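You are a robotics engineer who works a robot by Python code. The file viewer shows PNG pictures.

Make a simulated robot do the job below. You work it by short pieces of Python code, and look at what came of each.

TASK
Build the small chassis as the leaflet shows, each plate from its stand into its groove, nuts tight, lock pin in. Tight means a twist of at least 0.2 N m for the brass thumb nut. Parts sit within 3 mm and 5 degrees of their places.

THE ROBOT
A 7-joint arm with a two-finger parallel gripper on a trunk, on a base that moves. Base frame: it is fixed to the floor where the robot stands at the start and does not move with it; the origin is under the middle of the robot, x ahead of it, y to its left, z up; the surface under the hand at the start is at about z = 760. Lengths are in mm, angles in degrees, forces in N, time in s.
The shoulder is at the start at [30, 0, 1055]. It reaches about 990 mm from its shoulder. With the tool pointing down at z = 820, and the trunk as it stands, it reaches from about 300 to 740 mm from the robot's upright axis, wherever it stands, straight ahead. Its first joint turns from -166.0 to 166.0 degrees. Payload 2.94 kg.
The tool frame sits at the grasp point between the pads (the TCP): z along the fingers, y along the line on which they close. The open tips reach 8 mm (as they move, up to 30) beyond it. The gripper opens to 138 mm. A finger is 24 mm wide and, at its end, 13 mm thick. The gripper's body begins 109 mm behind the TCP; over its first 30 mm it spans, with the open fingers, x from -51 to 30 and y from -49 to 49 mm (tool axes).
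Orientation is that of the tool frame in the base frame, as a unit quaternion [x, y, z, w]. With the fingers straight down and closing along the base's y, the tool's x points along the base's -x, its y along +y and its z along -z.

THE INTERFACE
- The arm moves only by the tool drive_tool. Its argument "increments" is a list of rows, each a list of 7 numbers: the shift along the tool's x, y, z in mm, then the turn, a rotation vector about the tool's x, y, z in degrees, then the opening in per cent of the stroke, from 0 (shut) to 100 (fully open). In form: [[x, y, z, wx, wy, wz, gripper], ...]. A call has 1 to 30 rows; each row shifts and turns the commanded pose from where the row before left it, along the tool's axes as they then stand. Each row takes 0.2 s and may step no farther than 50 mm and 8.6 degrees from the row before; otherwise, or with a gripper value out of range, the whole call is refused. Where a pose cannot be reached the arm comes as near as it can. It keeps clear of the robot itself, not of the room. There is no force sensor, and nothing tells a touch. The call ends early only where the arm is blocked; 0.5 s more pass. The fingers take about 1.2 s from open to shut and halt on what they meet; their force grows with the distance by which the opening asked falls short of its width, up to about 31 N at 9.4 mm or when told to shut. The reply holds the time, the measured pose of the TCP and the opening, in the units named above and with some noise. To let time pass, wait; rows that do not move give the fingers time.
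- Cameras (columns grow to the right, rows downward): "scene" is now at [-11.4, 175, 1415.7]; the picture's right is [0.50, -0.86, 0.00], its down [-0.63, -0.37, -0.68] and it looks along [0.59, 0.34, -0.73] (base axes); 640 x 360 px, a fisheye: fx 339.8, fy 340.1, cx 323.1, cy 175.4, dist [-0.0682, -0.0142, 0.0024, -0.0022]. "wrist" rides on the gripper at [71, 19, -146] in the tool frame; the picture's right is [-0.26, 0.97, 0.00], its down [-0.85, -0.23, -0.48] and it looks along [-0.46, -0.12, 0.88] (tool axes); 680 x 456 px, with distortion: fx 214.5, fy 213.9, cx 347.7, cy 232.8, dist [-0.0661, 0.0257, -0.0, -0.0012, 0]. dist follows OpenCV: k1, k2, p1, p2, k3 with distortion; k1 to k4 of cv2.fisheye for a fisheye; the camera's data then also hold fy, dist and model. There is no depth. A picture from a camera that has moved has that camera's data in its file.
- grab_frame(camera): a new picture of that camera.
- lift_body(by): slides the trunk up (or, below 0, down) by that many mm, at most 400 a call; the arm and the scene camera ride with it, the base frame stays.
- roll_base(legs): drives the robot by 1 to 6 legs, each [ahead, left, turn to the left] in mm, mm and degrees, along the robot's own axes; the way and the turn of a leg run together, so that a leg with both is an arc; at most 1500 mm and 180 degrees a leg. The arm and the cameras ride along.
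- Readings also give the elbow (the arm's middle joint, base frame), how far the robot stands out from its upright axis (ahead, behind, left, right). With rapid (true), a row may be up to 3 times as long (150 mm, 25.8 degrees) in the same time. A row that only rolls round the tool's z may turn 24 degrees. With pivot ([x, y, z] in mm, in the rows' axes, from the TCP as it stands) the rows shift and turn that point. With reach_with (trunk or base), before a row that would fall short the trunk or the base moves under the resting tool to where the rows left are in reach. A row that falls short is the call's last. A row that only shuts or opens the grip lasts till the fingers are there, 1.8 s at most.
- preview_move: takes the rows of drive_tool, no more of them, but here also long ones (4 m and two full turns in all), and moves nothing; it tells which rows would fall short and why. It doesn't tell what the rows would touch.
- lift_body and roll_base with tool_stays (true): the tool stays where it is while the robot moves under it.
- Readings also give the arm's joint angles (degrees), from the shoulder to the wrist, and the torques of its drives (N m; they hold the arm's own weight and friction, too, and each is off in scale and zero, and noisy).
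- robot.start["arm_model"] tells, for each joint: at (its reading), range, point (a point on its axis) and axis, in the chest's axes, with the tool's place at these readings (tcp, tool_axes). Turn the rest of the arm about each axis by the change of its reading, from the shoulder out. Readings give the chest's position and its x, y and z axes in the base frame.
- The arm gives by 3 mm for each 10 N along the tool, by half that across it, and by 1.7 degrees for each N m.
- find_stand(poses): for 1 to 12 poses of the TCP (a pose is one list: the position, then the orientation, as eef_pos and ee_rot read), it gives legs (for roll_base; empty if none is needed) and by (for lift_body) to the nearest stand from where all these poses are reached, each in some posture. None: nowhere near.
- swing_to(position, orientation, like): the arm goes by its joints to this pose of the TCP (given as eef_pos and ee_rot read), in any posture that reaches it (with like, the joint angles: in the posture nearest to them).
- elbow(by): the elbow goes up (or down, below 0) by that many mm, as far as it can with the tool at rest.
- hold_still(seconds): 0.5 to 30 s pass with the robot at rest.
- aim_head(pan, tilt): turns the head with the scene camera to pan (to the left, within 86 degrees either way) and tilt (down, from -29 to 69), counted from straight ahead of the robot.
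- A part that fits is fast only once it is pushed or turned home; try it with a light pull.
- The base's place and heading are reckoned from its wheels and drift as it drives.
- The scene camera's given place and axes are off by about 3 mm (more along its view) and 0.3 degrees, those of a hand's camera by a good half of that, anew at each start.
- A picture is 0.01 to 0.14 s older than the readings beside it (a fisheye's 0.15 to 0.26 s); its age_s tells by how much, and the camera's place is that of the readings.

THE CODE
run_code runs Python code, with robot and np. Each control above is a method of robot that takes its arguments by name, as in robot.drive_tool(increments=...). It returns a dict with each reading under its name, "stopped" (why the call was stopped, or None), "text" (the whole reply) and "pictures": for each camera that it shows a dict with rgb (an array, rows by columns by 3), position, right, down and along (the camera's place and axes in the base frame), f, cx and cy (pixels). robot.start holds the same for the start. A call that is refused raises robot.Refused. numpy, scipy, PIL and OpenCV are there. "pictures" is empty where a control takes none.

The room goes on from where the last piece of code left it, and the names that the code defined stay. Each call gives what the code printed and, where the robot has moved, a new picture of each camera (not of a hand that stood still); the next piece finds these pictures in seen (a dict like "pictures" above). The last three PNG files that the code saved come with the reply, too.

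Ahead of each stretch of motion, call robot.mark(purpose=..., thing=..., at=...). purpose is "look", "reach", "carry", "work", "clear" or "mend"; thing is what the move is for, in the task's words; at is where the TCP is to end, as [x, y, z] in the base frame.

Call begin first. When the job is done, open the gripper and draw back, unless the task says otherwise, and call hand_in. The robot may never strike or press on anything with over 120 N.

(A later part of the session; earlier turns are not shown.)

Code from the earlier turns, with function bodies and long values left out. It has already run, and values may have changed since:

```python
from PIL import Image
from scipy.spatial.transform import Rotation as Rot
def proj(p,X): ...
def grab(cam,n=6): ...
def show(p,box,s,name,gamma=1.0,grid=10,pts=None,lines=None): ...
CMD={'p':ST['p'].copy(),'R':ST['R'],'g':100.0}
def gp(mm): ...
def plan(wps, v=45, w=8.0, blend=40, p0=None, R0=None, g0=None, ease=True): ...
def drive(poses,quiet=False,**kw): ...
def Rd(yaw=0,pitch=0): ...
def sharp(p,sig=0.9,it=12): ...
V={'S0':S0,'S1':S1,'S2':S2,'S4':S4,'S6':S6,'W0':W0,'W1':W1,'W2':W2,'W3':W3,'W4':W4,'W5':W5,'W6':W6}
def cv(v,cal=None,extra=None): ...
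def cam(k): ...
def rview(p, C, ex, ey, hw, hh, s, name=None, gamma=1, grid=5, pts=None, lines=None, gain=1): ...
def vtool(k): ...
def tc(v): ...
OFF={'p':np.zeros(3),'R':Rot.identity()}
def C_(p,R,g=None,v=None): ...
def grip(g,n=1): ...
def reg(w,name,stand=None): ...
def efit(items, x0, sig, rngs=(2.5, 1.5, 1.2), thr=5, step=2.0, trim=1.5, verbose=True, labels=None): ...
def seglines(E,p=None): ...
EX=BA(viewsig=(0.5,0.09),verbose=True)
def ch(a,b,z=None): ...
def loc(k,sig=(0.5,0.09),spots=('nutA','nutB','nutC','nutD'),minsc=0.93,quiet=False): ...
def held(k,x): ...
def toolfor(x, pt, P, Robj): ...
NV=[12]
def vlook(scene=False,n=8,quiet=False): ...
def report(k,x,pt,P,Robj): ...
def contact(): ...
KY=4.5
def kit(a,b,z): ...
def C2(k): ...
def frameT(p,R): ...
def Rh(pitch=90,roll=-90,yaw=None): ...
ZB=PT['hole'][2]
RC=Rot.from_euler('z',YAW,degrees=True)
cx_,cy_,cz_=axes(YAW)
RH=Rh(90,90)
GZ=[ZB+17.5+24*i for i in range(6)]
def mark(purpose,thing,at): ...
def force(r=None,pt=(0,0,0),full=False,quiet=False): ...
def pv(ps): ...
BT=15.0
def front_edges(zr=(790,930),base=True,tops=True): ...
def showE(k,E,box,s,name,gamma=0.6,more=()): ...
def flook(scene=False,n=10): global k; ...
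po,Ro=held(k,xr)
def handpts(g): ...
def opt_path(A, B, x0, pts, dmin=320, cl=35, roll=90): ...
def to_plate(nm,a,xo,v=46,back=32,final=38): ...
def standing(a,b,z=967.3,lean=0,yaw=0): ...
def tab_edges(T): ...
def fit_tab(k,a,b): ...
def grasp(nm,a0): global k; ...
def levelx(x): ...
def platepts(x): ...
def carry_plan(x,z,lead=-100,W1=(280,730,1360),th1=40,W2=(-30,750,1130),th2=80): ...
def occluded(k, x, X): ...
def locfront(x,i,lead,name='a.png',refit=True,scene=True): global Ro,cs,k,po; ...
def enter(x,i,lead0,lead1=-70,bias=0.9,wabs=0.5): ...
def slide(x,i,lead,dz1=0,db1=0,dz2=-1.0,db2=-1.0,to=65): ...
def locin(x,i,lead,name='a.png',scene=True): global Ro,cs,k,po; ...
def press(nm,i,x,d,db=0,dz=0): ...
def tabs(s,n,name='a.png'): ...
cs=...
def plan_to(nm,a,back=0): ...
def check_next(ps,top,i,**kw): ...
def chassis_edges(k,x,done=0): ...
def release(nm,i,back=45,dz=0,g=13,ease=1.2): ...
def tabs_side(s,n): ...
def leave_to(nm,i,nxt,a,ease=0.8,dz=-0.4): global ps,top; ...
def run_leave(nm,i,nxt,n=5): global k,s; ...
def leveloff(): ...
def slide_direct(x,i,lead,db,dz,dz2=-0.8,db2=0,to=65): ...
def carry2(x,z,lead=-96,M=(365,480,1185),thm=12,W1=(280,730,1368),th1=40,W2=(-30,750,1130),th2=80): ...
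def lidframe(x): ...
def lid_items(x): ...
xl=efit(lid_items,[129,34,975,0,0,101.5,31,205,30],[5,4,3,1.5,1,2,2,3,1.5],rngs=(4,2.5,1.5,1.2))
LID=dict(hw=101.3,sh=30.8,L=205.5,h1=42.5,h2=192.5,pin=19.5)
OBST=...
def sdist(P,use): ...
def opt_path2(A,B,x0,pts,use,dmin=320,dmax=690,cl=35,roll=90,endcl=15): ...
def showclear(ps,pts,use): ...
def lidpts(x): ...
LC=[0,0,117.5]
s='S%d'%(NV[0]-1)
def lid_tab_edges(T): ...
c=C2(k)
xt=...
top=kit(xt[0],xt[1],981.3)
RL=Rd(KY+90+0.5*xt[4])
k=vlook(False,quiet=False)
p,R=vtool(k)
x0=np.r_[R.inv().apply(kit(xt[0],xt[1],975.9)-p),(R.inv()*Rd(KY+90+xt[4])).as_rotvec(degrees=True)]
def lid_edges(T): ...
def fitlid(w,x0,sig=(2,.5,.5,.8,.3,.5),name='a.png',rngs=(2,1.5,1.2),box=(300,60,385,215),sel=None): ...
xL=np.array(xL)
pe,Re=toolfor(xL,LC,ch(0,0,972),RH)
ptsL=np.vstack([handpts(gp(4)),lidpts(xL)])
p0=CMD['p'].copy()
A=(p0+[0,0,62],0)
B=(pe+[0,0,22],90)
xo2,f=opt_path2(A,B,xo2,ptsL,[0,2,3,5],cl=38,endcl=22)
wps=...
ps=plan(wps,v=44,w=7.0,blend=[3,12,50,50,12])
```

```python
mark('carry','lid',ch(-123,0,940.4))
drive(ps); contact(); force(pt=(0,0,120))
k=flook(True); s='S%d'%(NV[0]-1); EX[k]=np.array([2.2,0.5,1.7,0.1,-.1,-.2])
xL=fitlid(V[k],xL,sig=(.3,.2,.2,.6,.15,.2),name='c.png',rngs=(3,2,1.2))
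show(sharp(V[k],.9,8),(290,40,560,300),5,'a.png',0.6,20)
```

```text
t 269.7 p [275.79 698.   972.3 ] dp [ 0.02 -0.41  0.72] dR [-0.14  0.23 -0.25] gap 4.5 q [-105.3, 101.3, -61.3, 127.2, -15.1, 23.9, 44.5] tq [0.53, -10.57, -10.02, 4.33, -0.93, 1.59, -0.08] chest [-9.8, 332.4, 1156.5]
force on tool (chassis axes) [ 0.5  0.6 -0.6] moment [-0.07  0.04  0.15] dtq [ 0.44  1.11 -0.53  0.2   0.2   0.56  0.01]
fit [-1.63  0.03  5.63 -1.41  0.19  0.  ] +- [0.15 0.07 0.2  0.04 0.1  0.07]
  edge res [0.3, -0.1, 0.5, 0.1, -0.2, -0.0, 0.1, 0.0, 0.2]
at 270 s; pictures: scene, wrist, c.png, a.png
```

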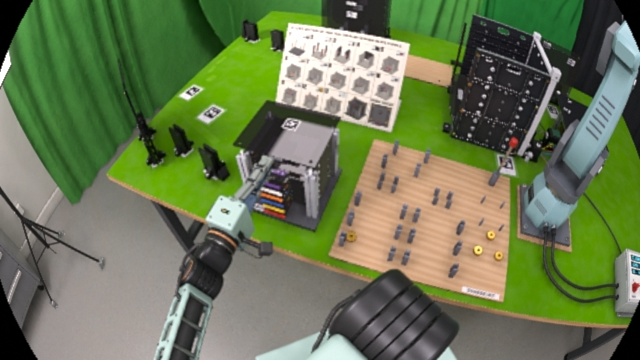

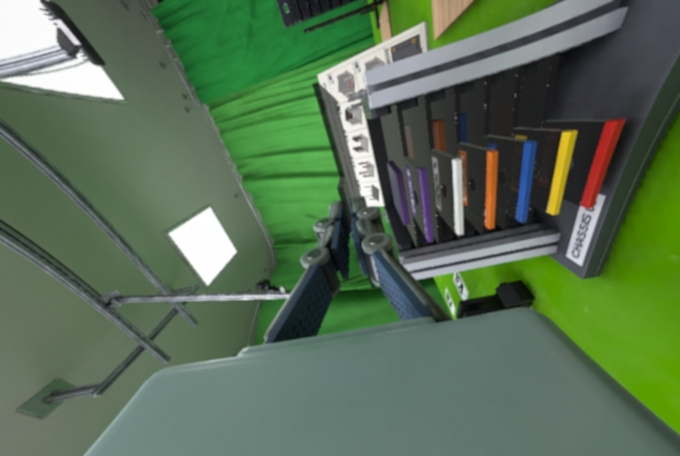

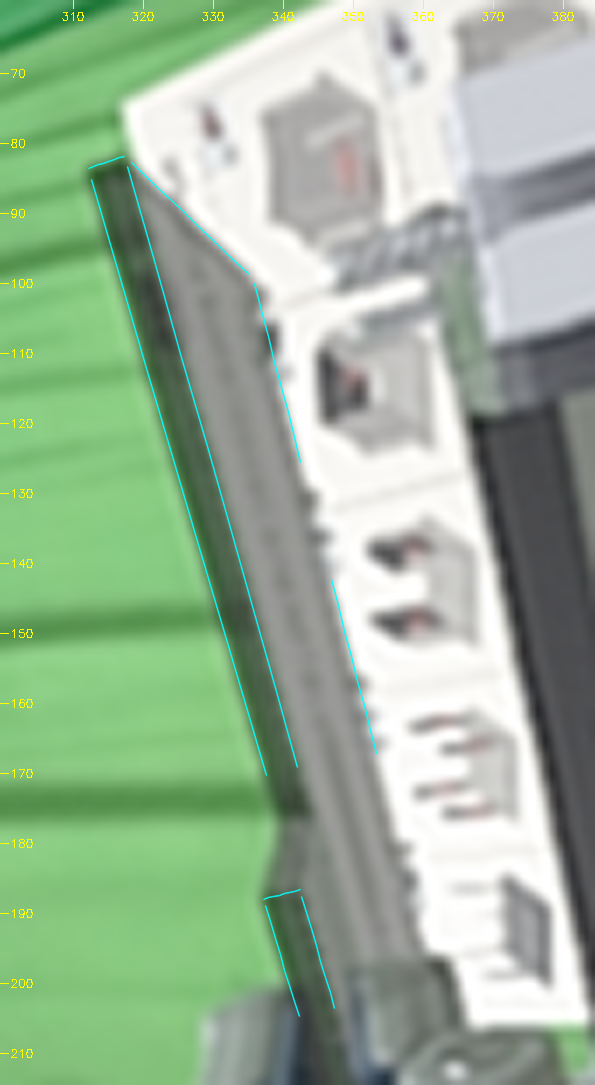

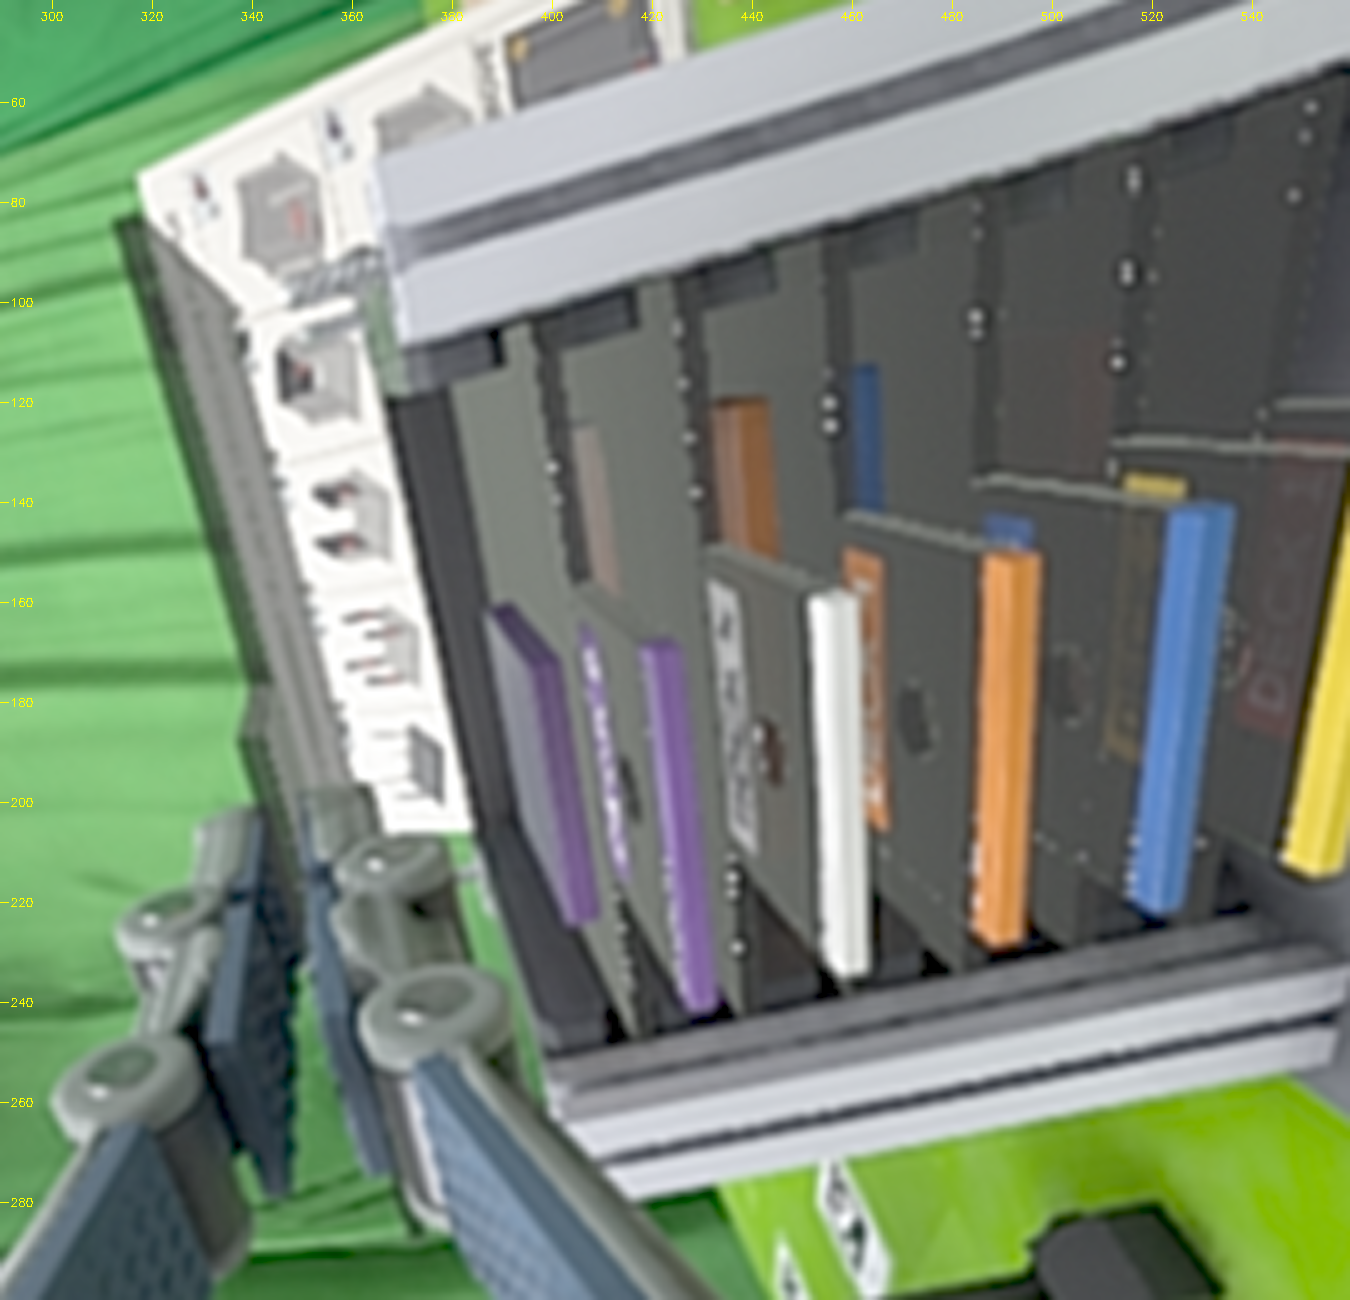

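```python
def lid_ch_edges(k,x):
    E=[]
    for z0 in range(785,930,24): E+=front_edges(zr=(z0,min(z0+22,934)),base=False,tops=False)
    E+=[e for e in front_edges(base=False) if abs(e[0][2]-e[1][2])<1]
    E+=[(ch(-86.7,-99,ZB),ch(-86.7,-92,ZB)),(ch(-86.7,-83.5,ZB),ch(-86.7,-76.5,ZB)),(ch(-86.8,99,ZB),ch(-86.8,77,ZB))]
    E+=[(ch(-118,b,ZB-BT),ch(-118,b+50,ZB-BT)) for b in (-50,5,55)]
    c=cam(k); ok=[]
    for e in E:
        uv=proj(c,np.array(e))
        if (uv[:,1]<5).any() or (uv[:,0]>672).any(): continue
        q=[Ro_.inv().apply(e[0]+t*(e[1]-e[0])-p_) for p_,Ro_ in [vtool(k)] for t in (0,1)]
        if any(u>355 and v>195 and u<385+(v-205)*0.45 for u,v in uv): continue
        ok.append(e)
    return ok
def lid_report(k,x,z):
    po,Ro=held(k,x); T=frameT(po,Ro)
    for nm,(bx,zz,a,b) in {'FR':(88,42.5,-75,-88),'FL':(-88,42.5,-75,88),'BR':(88,192.5,75,-88),'BL':(-88,192.5,75,88)}.items(): print(nm,RC.inv().apply(T(bx,0,zz)-ch(a,b,z)).round(1),end=' ')
    print(); return report(k,x,LC,ch(0,0,z),RH)
def loclid(x,z,refit=False,ex0=(2.2,0.5,1.7,0.1,-.1,-.2),new=True,scene=True):
    global k,s,po,Ro,cs
    if new: k=flook(True); s='S%d'%(NV[0]-1)
    EX[k]=np.array(ex0,float)
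    if refit: x=fitlid(V[k],x,sig=(.3,.2,.2,.6,.15,.2),name='c.png')
    E=lid_ch_edges(k,x); V[k].setdefault('cache',{})
    EX[k]=efit(lambda e:[(c,A,B) for c in [cv(V[k],None,e)] for A,B in E],EX[k].copy(),np.repeat((1.5,0.2),3),rngs=(4,3,2,1.5,1.2),trim=1.0,verbose=True)
    lid_report(k,x,z); po,Ro=held(k,x); T=frameT(po,Ro)
    rods=[(ch(a,b,940),ch(a,b,954.5)) for a in (-75,75) for b in (-88,88)]
    showE(k,E,(290,0,680,300),4,'a.png',0.6,more=lid_edges(T)+rods+[(ch(-122.5,-30,GZ[i]+1.1),ch(-122.5,30,GZ[i]+1.1)) for i in range(6)])
    cs=C2(s); hw,sh,L=LID['hw'],LID['sh'],LID['L']
    def itl(e):
        T=frameT(po+RC.apply([e[0],e[1],0]),Rot.from_euler('z',e[2],degrees=True)*Ro)
        return [(cs,T(*A),T(*B)) for A,B in [((-hw,-2,sh+3),(-hw,-2,L-3)),((-hw+3,-2,L),(-10,-2,L)),((10,-2,L),(hw-3,-2,L)),((hw,2,sh+30),(hw,2,L-30)),((-hw+2,2,sh),(-80,2,sh))]]
    e=efit(itl,np.zeros(3),(3,3,0.5),rngs=(1.5,1.2,1.0)); Rn=Rot.from_euler('z',e[2],degrees=True)*Ro; print('scene: centre',RC.inv().apply(po+RC.apply([e[0],e[1],0])+Rn.apply(LC)-ch(0,0,z)))
    rview(sharp(cs,.9,12),po+Ro.apply(LC),-cy_,cx_,125,125,4,'b.png',0.7,10,lines=[[A,B] for _,A,B in itl(np.zeros(3))],pts=[T(bx,0,zz) for bx in (-88,88) for zz in (42.5,192.5)])
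    return x
xL=loclid(xL,972,new=False)
```

```text
fit [ 4.12 -0.75  2.42  0.22  0.38  0.18] +- [0.21 0.15 0.28 0.03 0.07 0.04]
  edge res [None, 0.1, -0.1, None, 0.7, None, None, 0.2, -0.3, None, 0.6, -0.1, None, None, 0.2, -0.4, None, 0.5, -0.2, 1.3, None, -0.1, -0.5, None, 0.3, -0.2, 1.2, None, 0.0, -0.6, None, 0.2, 0.0, 1.2, None, 0.3, -0.1, 1.0, None, 0.3, 0.1, 0.6, -0.1, 0.0, 0.1, -1.2]
FR [ 1.8 -1.6  0.2] FL [ 1.8 -1.6  0.9] BR [ 1.8 -1.6 -0.3] BL [ 1.8 -1.6  0.4] 
err (chassis axes) [ 1.81 -1.62  0.28] tilt [0.22 0.18 0.01]
fit [3.37 3.7  0.03] +- [0.26 0.47 0.18]
  edge res [0.2, 0.2, -0.0, -0.5, -0.2]
scene: centre [5.18 2.13 0.28]
at 270 s; pictures: a.png, b.png
```

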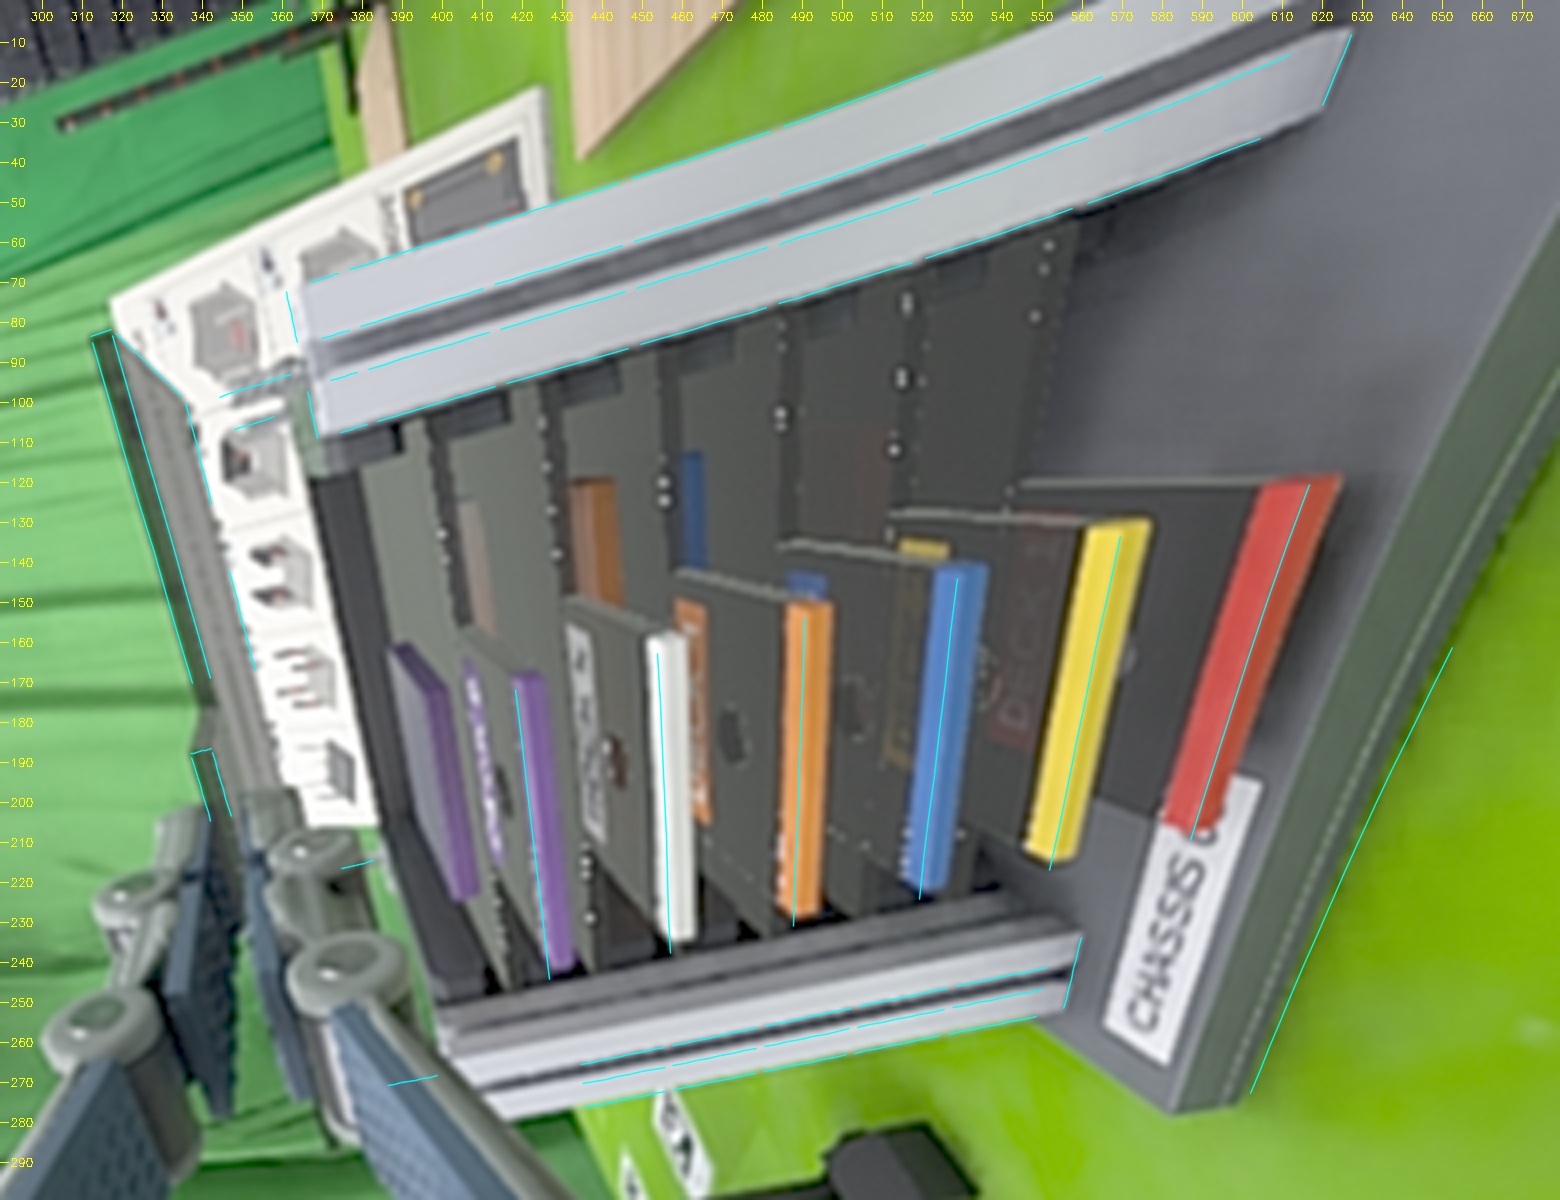

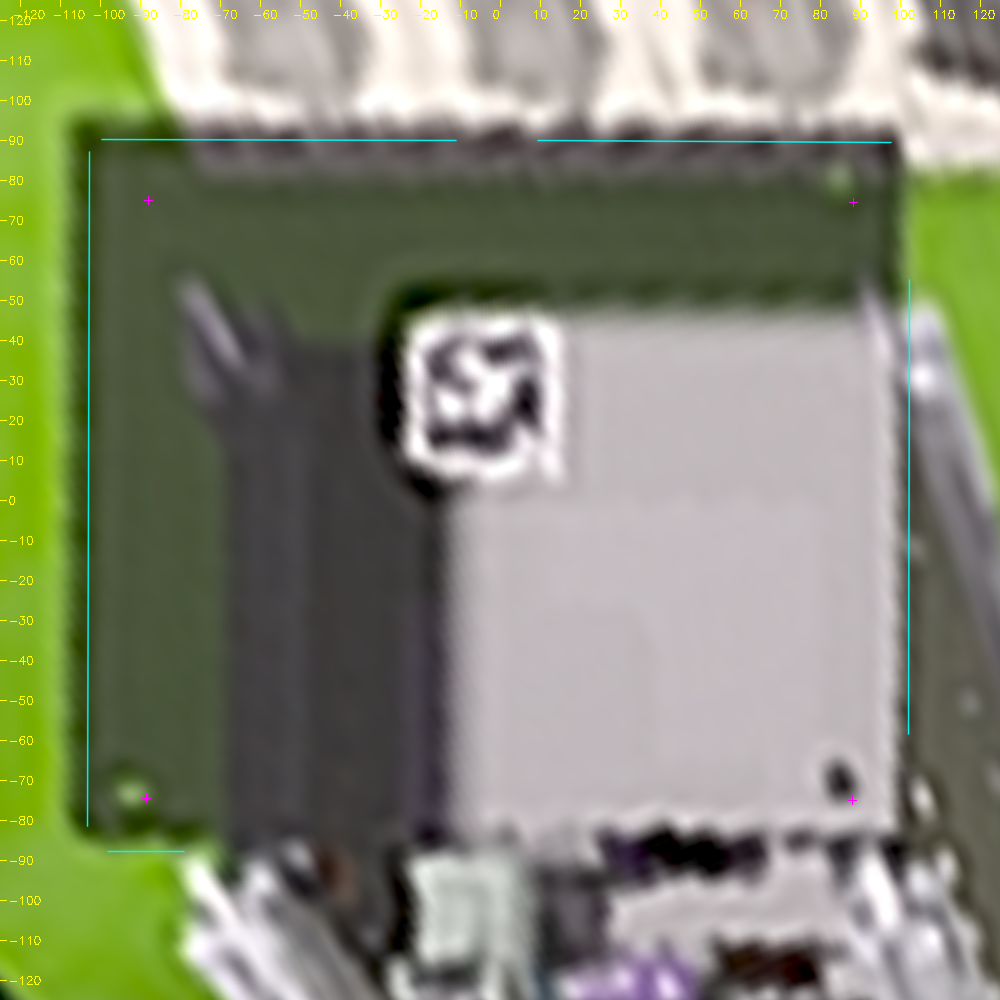

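```python
def wrist_edges_top(k,zmin=833):
    E=[]
    for z0 in range(785,930,24):
        if z0>=zmin: E+=front_edges(zr=(z0,min(z0+22,934)),base=False,tops=False)
    E+=[e for e in front_edges(base=False) if abs(e[0][2]-e[1][2])<1]
    E+=[(ch(-86.8,75.7,z0),ch(-86.8,75.7,z0+22)) for z0 in (857,881,905)]
    c=cam(k); ok=[]
    for e in E:
        uv=proj(c,np.array(e))
        if (uv[:,1]<5).any() or (uv[:,0]>672).any(): continue
        if any(u>330 and v>195 and u<388+max(0,v-215)*0.42 for u,v in uv): continue
        ok.append(e)
    return ok
def tab_tip_edges(da,db=0,dz=0,ii=(2,3,4,5)):
    E=[]
    for i in ii:
        z=GZ[i]-1.15+dz; a=-122.5+da
        E+=[(ch(a,-28+db,z-2.25),ch(a,28+db,z-2.25)),(ch(a+6,-28+db,z+2.25),ch(a+6,28+db,z+2.25))]
    return E
E=wrist_edges_top(k); V[k].setdefault('cache',{})
e=efit(lambda e:[(c,A,B) for c in [cv(V[k],None,e)] for A,B in E],np.array([2.2,0.5,3.5,0.1,-.1,-.2]),np.repeat((1.5,0.2),3),rngs=(3,2,1.5,1.2),trim=1.0); EX[k]=e
lid_report(k,xL,972)
c=C2(k); et=efit(lambda t:[(c,A,B) for A,B in tab_tip_edges(t[0],0,t[1])],[0,0],[2,0.7],rngs=(2.5,1.5,1.2))
po,Ro=held(k,xL); T=frameT(po,Ro); rods=[(ch(a,b,940),ch(a,b,954.5)) for a in (-75,75) for b in (-88,88)]
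showE(k,E,(300,50,560,300),6,'a.png',0.6,more=lid_edges(T)+rods+tab_tip_edges(et[0],0,et[1]))
```

```text
fit [ 3.65 -1.44  3.41  0.27 -0.04  0.38] +- [0.31 0.3  0.39 0.04 0.12 0.09]
  edge res [0.1, None, None, 0.3, -0.1, None, 0.7, -0.1, None, None, -0.0, -0.1, None, 0.7, -0.2, None, None, 0.1, -0.1, None, 0.6, -0.1, 1.2, None, 0.2, 0.4, -0.0, 1.1, None, 0.3, -0.1, 0.6, -0.7, -0.7, -0.7]
FR [ 1.2 -1.6  2.6] FL [ 0.5 -1.6  3.3] BR [ 1.2 -1.   3.2] BL [ 0.5 -1.   4. ] 
err (chassis axes) [ 0.87 -1.32  3.29] tilt [ 0.24 -0.24  0.22]
fit [0.82 1.26] +- [0.18 0.1 ]
  edge res [0.1, 0.2, -0.3, -0.2, 0.0, -0.0, 0.0, 0.3]
at 270 s; pictures: a.png
```

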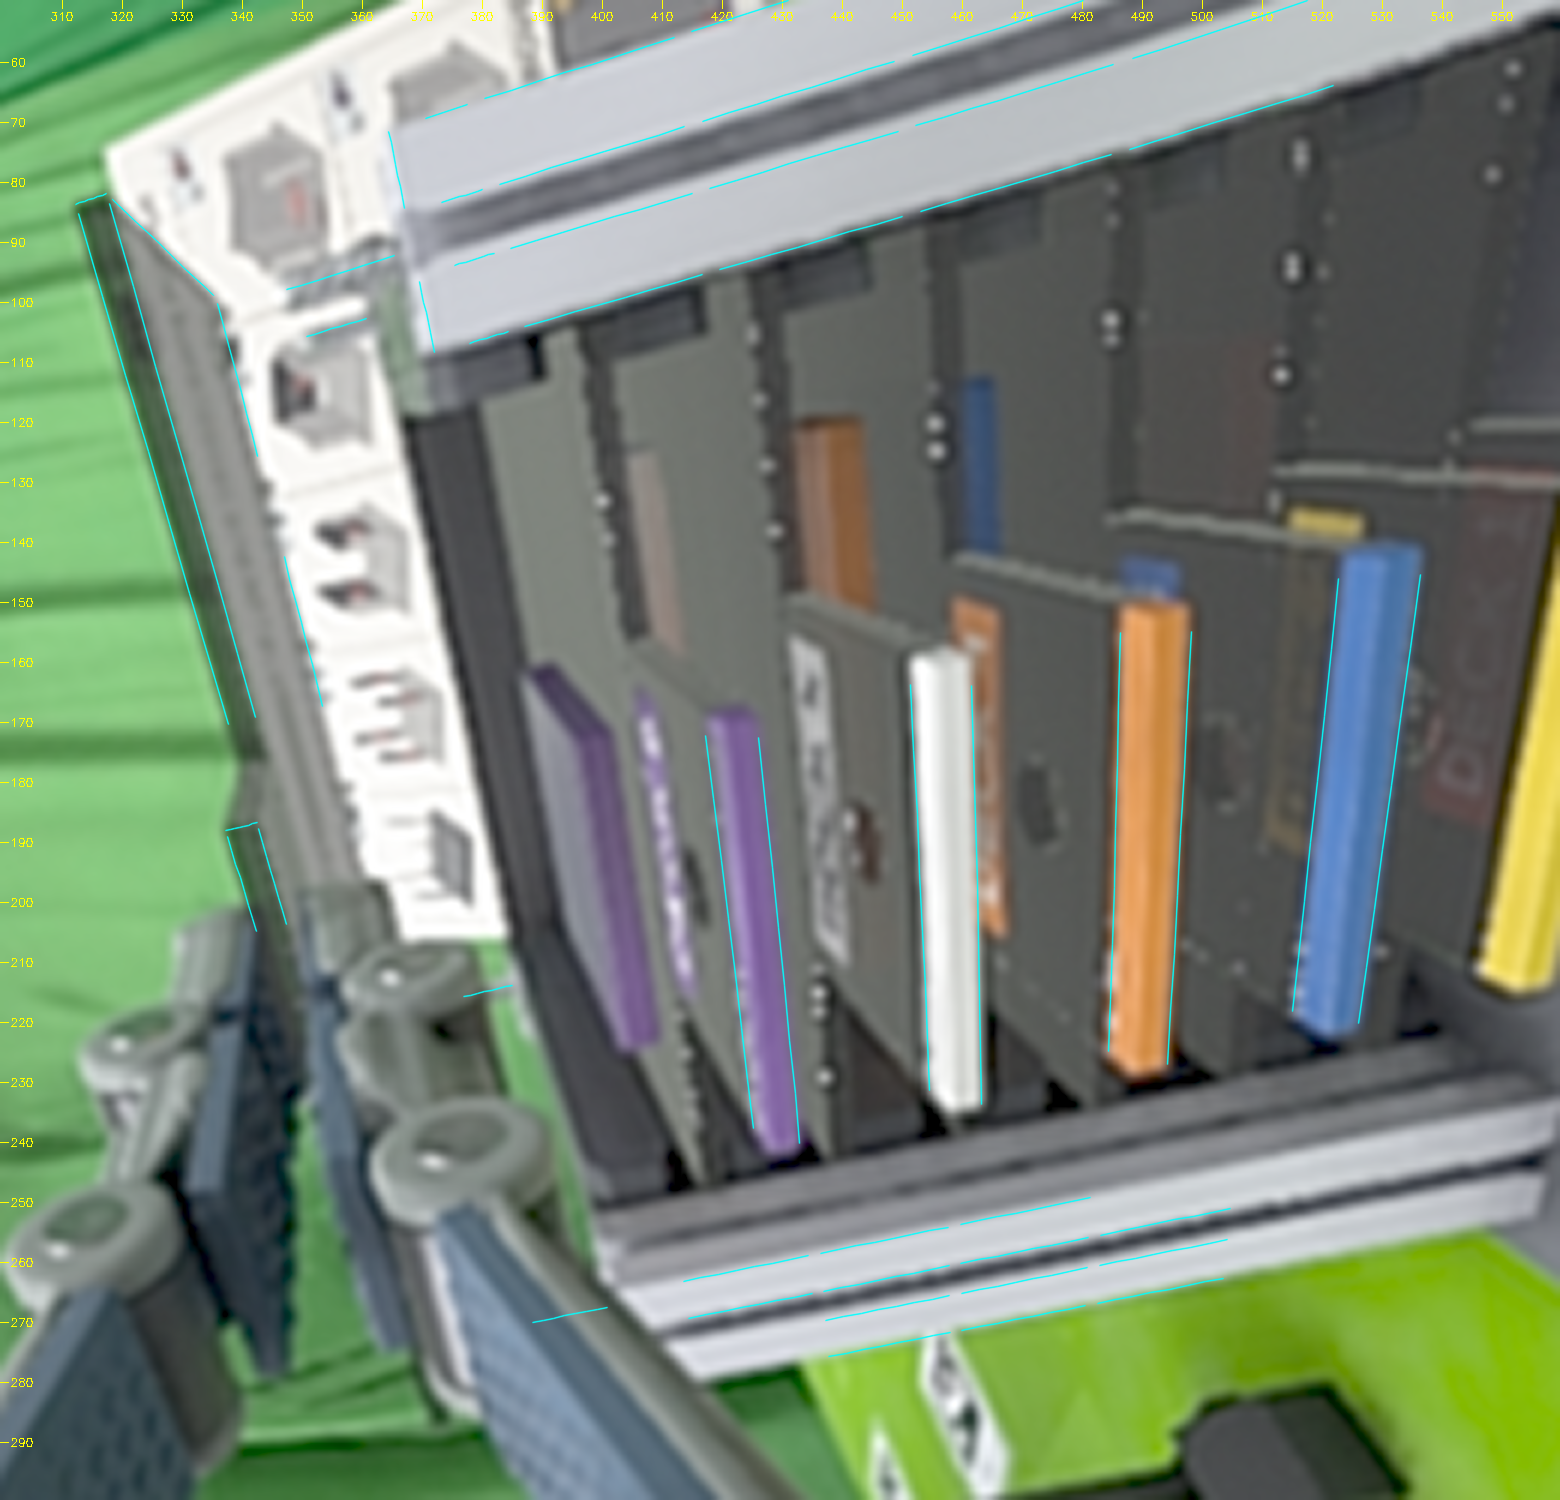

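```python
def lid_scene(z,name='b.png',zoom=True):
    global cs
    cs=C2(s); hw,sh,L=LID['hw'],LID['sh'],LID['L']
    def itl(e):
        T=frameT(po+RC.apply([e[0],e[1],0]),Rot.from_euler('z',e[2],degrees=True)*Ro)
        return [(cs,T(*A),T(*B)) for A,B in [((-hw,-2,sh+3),(-hw,-2,L-3)),((-hw+3,-2,L),(-75,-2,L)),((-60,-2,L),(hw-3,-2,L)),((hw,2,L-35),(hw,2,L-3)),((-hw+2,2,sh),(-85,2,sh))]]
    e=efit(itl,np.zeros(3),(3,3,0.5),rngs=(1.5,1.2,1.0)); Rn=Rot.from_euler('z',e[2],degrees=True)*Ro; print('scene: centre',RC.inv().apply(po+RC.apply([e[0],e[1],0])+Rn.apply(LC)-ch(0,0,z)),'yaw',(Rn*RH.inv()).as_rotvec(degrees=True)[2])
    T=frameT(po,Ro); sh_=sharp(cs,.9,15); zc=(po+Ro.apply(LC))[2]
    ims=[rview(sh_,ch(a,b,zc),-cy_,cx_,25,25,10,None,0.7,5,pts=[T(-b,0,117.5+a)],lines=[[ch(a,b,938.4),ch(a,b,954.5)]]) for a,b in [(75,88),(75,-88),(-75,88),(-75,-88)]]
    Image.fromarray(np.vstack([np.hstack(ims[:2]),np.hstack(ims[2:])])).save(name)
reg(grab('scene',24),s); loc(s,quiet=True); print(EX[s]); lid_scene(972)
print(proj(cam(k),np.array([T(88+d,0,42.5) for d in (-4.5,0,4.5)])))
show(sharp(V[k],.9,12),(305,75,375,125),18,'a.png',0.7,5,pts=proj(cam(k),np.array([T(88+d,0,42.5) for d in (-4.5,0,4.5)])))
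```

```text
[-0.04 -0.37 -0.02  0.01  0.03 -0.08]
fit [ 0.49  2.97 -0.67] +- [0.32 0.48 0.18]
  edge res [0.1, 0.2, -0.0, -0.2, -0.0]
scene: centre [1.36 0.27 3.29] yaw -0.4542833027626699
[[324.24 109.56]
 [322.5  103.5 ]
 [320.72  97.3 ]]
at 270 s; pictures: b.png, a.png
```

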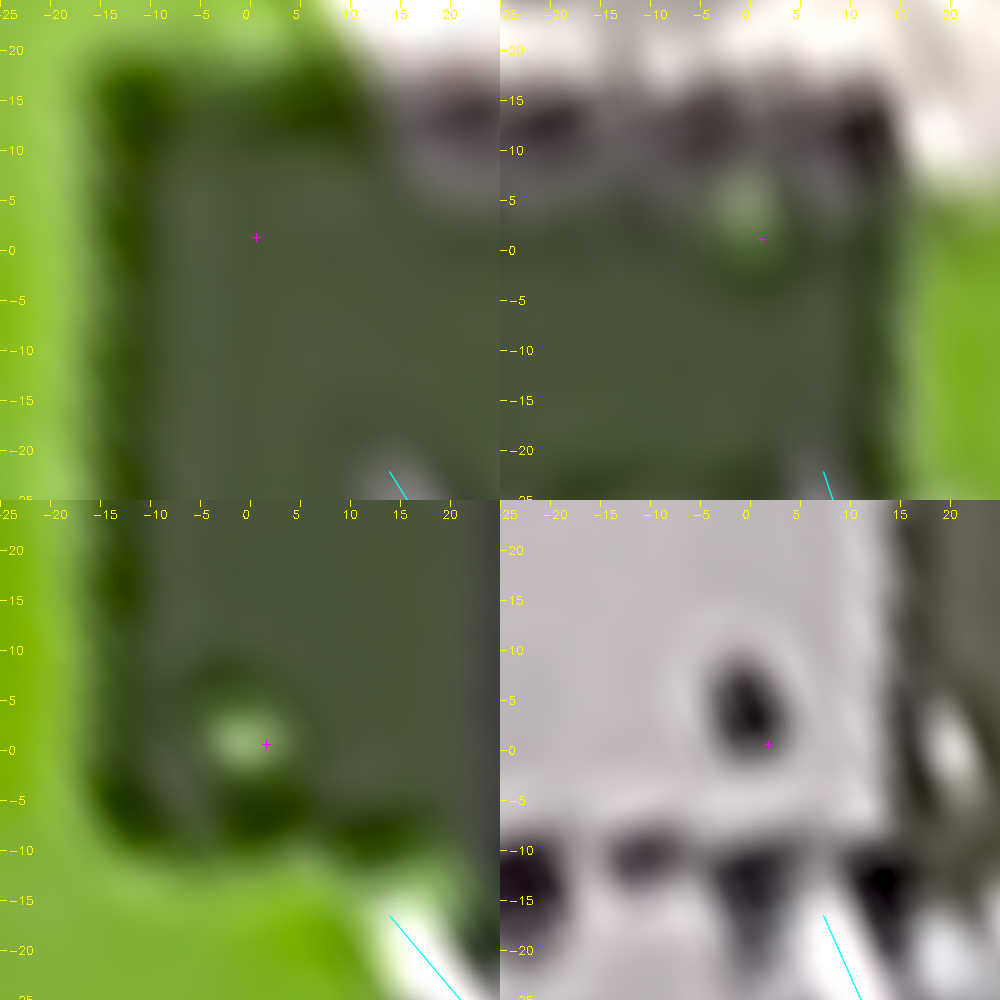

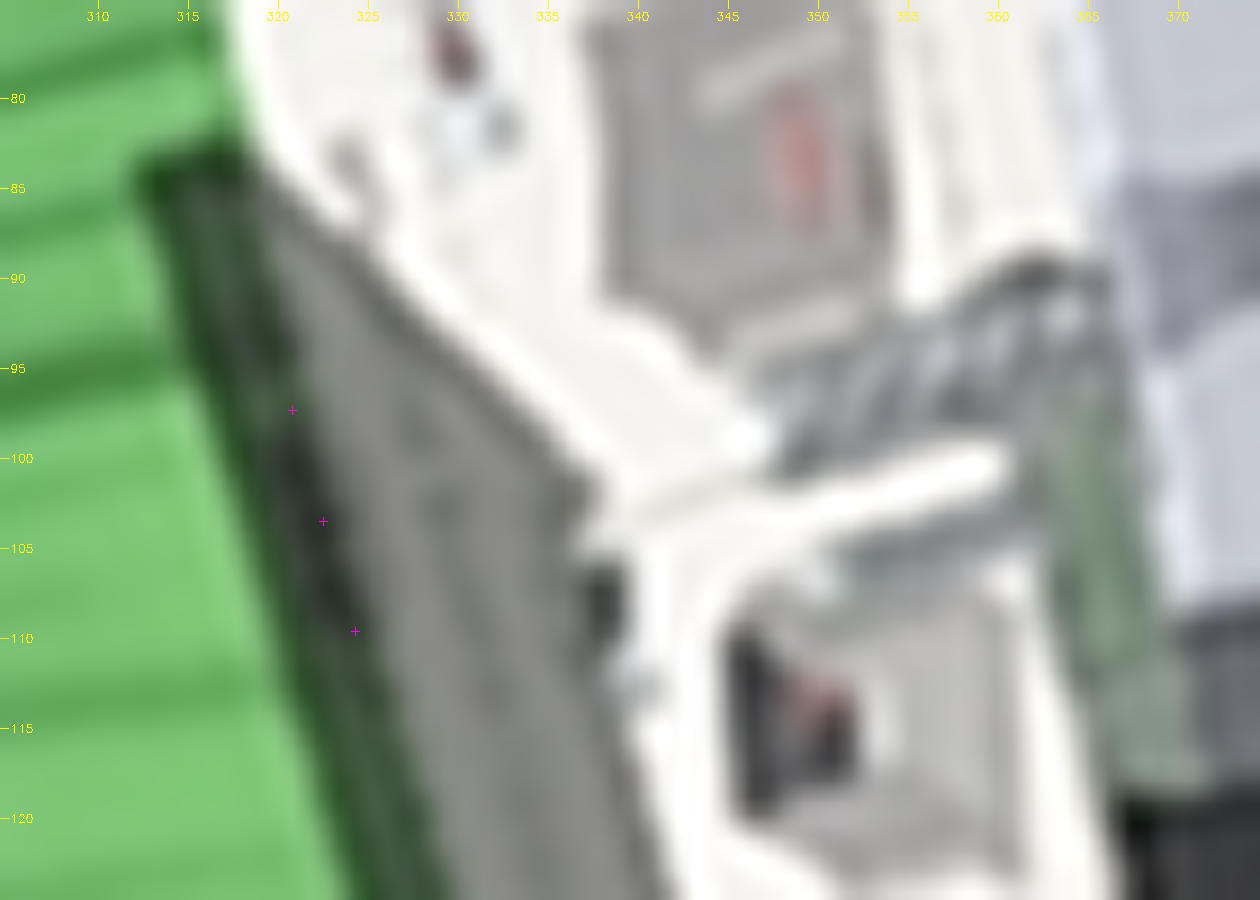

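```python
drive(plan([(CMD['p']+RC.apply([-0.9,0.3,-15.5]),None,0,7)])); contact(); force(pt=(0,0,120))
def loclid2(x,z,ex0):
    global k,s,po,Ro,T
    k=flook(False); s='S%d'%(NV[0]-1); reg(grab('scene',20),s); loc(s,quiet=True); EX[k]=np.array(ex0,float)
    x=fitlid(V[k],x,sig=(.1,.1,.1,.5,.05,.15),name='c.png')
    E=wrist_edges_top(k); V[k].setdefault('cache',{})
    EX[k]=efit(lambda e:[(c,A,B) for c in [cv(V[k],None,e)] for A,B in E+tab_tip_edges(0.8,0,1.2)],EX[k].copy(),np.repeat((1.5,0.2),3),rngs=(3,2,1.5,1.2),trim=1.0)
    lid_report(k,x,z); po,Ro=held(k,x); T=frameT(po,Ro); lid_scene(z)
    c=cam(k); rods=[(ch(a,b+d,940),ch(a,b+d,954.5)) for a in (-75,75) for b in (-88,) for d in (-2.5,2.5)]
    show(sharp(V[k],.9,12),(305,70,375,130),16,'a.png',0.7,5,pts=proj(c,np.array([T(88+d,0,42.5) for d in (-4.5,0,4.5)])),lines=[proj(c,np.array(e)) for e in rods+E[-8:]])
    return x
ex1=EX[k].copy(); xL=loclid2(xL,959.5,ex1)
```

```text
t 270.9 p [275.6 698.5 955.3] dp [ 0.75 -0.13 -0.78] dR [-0.31  0.17 -0.2 ] gap 4.5 q [-105.0, 102.7, -59.6, 125.4, -14.3, 24.9, 45.5] tq [-0.16, -9.9, -9.83, 4.56, -0.8, 1.6, -0.06] chest [-9.9, 332.4, 1156.5]
force on tool (chassis axes) [ 1.6  1.  -0.4] moment [-0.1   0.05  0.11] dtq [-0.25  1.77 -0.39  0.2   0.32  0.55  0.03]
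fit [-1.59  0.    5.62 -1.3   0.22  0.02] +- [0.08 0.06 0.1  0.04 0.05 0.07]
  edge res [0.2, -0.2, 0.5, 0.3, -0.6, -0.1, 0.2, 0.0, -0.2]
fit [ 4.53 -1.98  2.19  0.38  0.31  0.64] +- [0.24 0.24 0.28 0.04 0.09 0.08]
  edge res [0.2, None, None, 0.1, 0.0, -1.2, 0.8, -0.1, None, None, -0.2, -0.2, None, 0.6, -0.2, 1.1, None, -0.1, -0.2, None, 0.4, -0.4, 0.9, None, 0.1, -0.4, 0.6, None, 0.1, -0.1, -0.1, -0.8, -1.0, -0.0, 0.1, -0.1, -0.3, 0.1, -0.0, 0.4, 0.0]
FR [ 2.4 -0.8 -1.9] FL [ 0.9 -0.8 -0.7] BR [ 2.4  0.5 -2.1] BL [ 0.9  0.5 -0.8] 
err (chassis axes) [ 1.64 -0.14 -1.37] tilt [0.41 0.07 0.47]
fit [-0.33  1.25 -0.33] +- [0.45 0.52 0.19]
  edge res [-0.0, -0.1, -0.1, 0.1, 0.2]
scene: centre [ 1.31  0.42 -1.37] yaw 0.13846445419747197
at 271 s; pictures: scene, wrist, c.png, b.png, a.png
```

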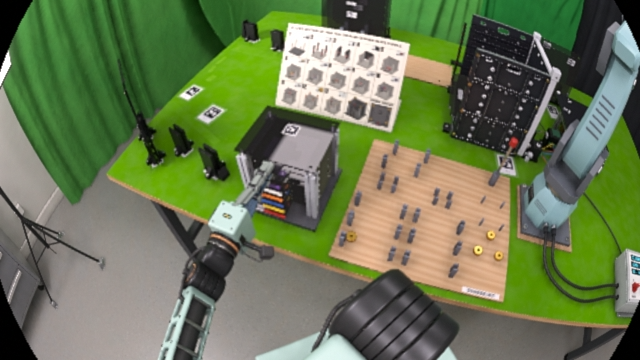

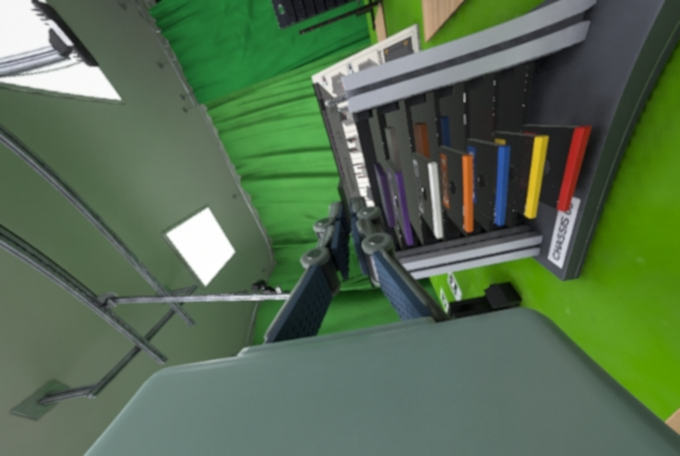

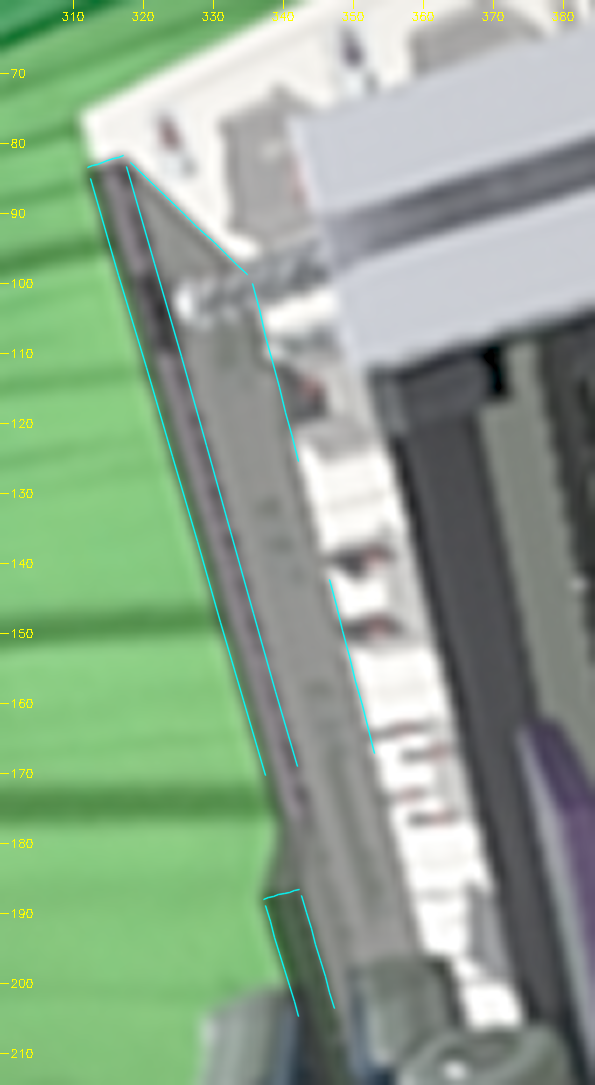

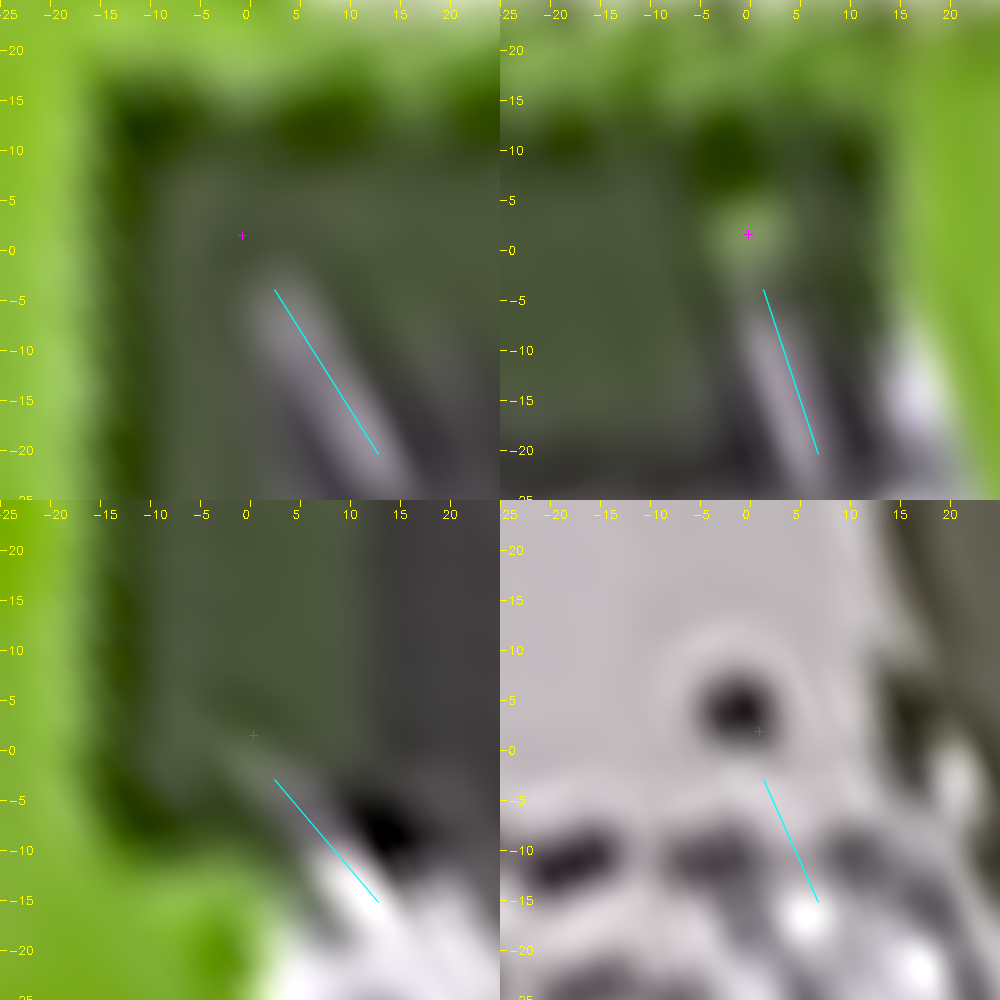

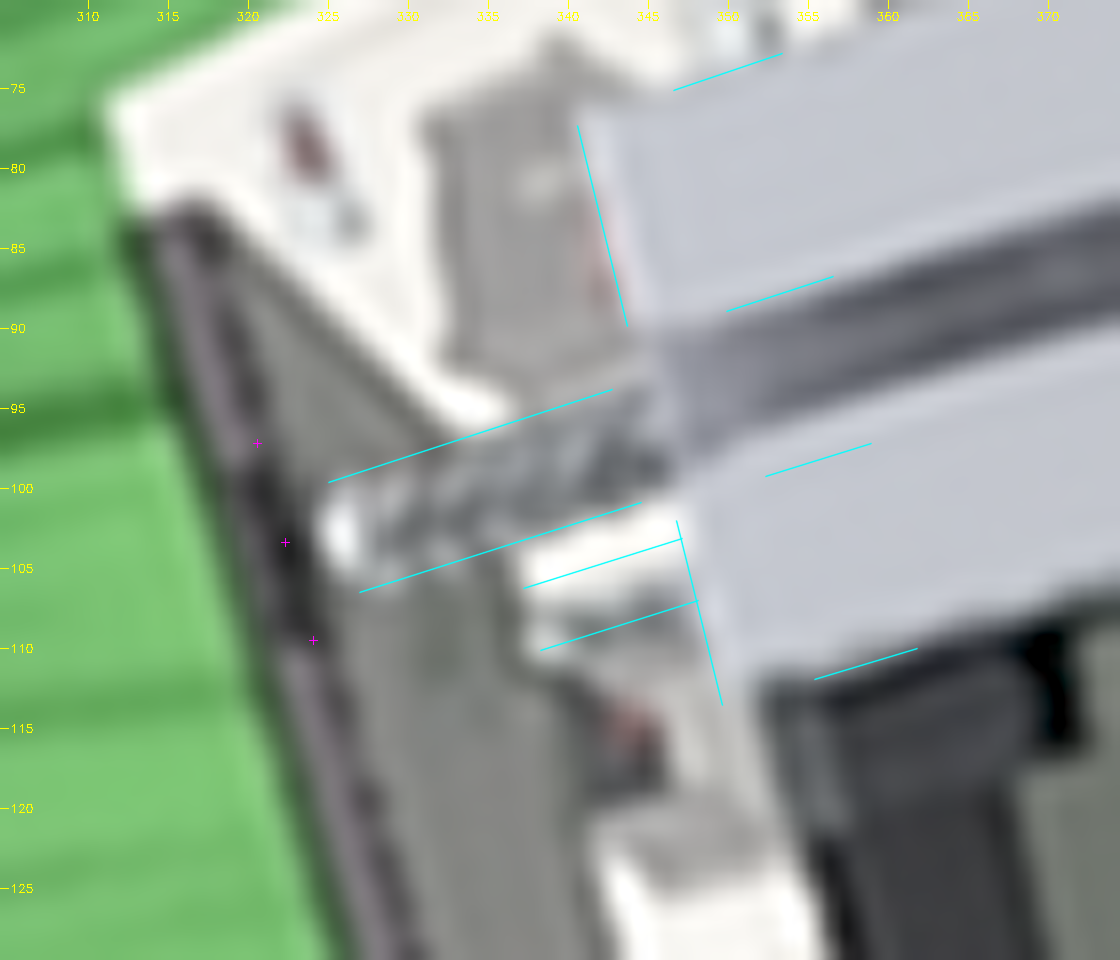

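```python
p1=CMD['p']+RC.apply([-1.3,0,-0.3]); 
drive([(p1,CMD['R'],0)]+plan([(p1+[0,0,-7],None,0,4)],p0=p1)); contact(); force(pt=(0,0,120))
ex1=EX[k].copy()*0.5+0.5*ex1; xL=loclid2(xL,951,ex1)
```

```text
t 271.9 p [274.15 701.03 949.5 ] dp [0.59 2.49 0.72] dR [-0.36 -0.12 -0.14] gap 4.5 q [-105.3, 103.4, -59.0, 124.7, -13.9, 25.4, 46.0] tq [-0.69, -10.06, -9.36, 4.48, -0.81, 1.72, 0.01] chest [-9.7, 332.4, 1156.5]
force on tool (chassis axes) [ 3.6  1.4 -0.2] moment [-0.13  0.12  0.07] dtq [-0.78  1.58  0.04  0.02  0.31  0.66  0.1 ]
fit [-1.6  -0.06  5.61 -1.26  0.23 -0.01] +- [0.08 0.06 0.1  0.04 0.05 0.06]
  edge res [0.1, -0.1, 0.5, 0.2, -0.2, -0.2, 0.1, 0.0, 0.0]
fit [ 5.24 -1.83  3.8   0.31  0.38  0.6 ] +- [0.21 0.25 0.28 0.04 0.09 0.07]
  edge res [0.3, None, None, -0.1, 0.1, -1.2, 0.8, 0.1, None, None, -0.2, -0.2, None, 0.7, -0.1, None, None, -0.1, -0.1, None, 0.4, -0.1, 1.1, None, 0.4, -0.2, 1.0, None, 0.1, -0.1, -0.3, -0.7, -0.9, 0.1, 0.1, -0.4, -0.2, 0.0, 0.1, 0.6, -0.2]
FR [1.1 0.7 1.3] FL [-0.7  0.7  2.4] BR [1.1 2.2 1.6] BL [-0.7  2.2  2.8] 
err (chassis axes) [0.22 1.46 2.01] tilt [ 0.37 -0.15  0.58]
fit [-1.15  0.48 -0.52] +- [0.3  0.48 0.17]
  edge res [0.0, 0.0, -0.0, -0.0, 0.1]
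scene: centre [-0.93  0.87  2.01] yaw 0.055077208759928234
at 272 s; pictures: scene, wrist, c.png, b.png, a.png
```

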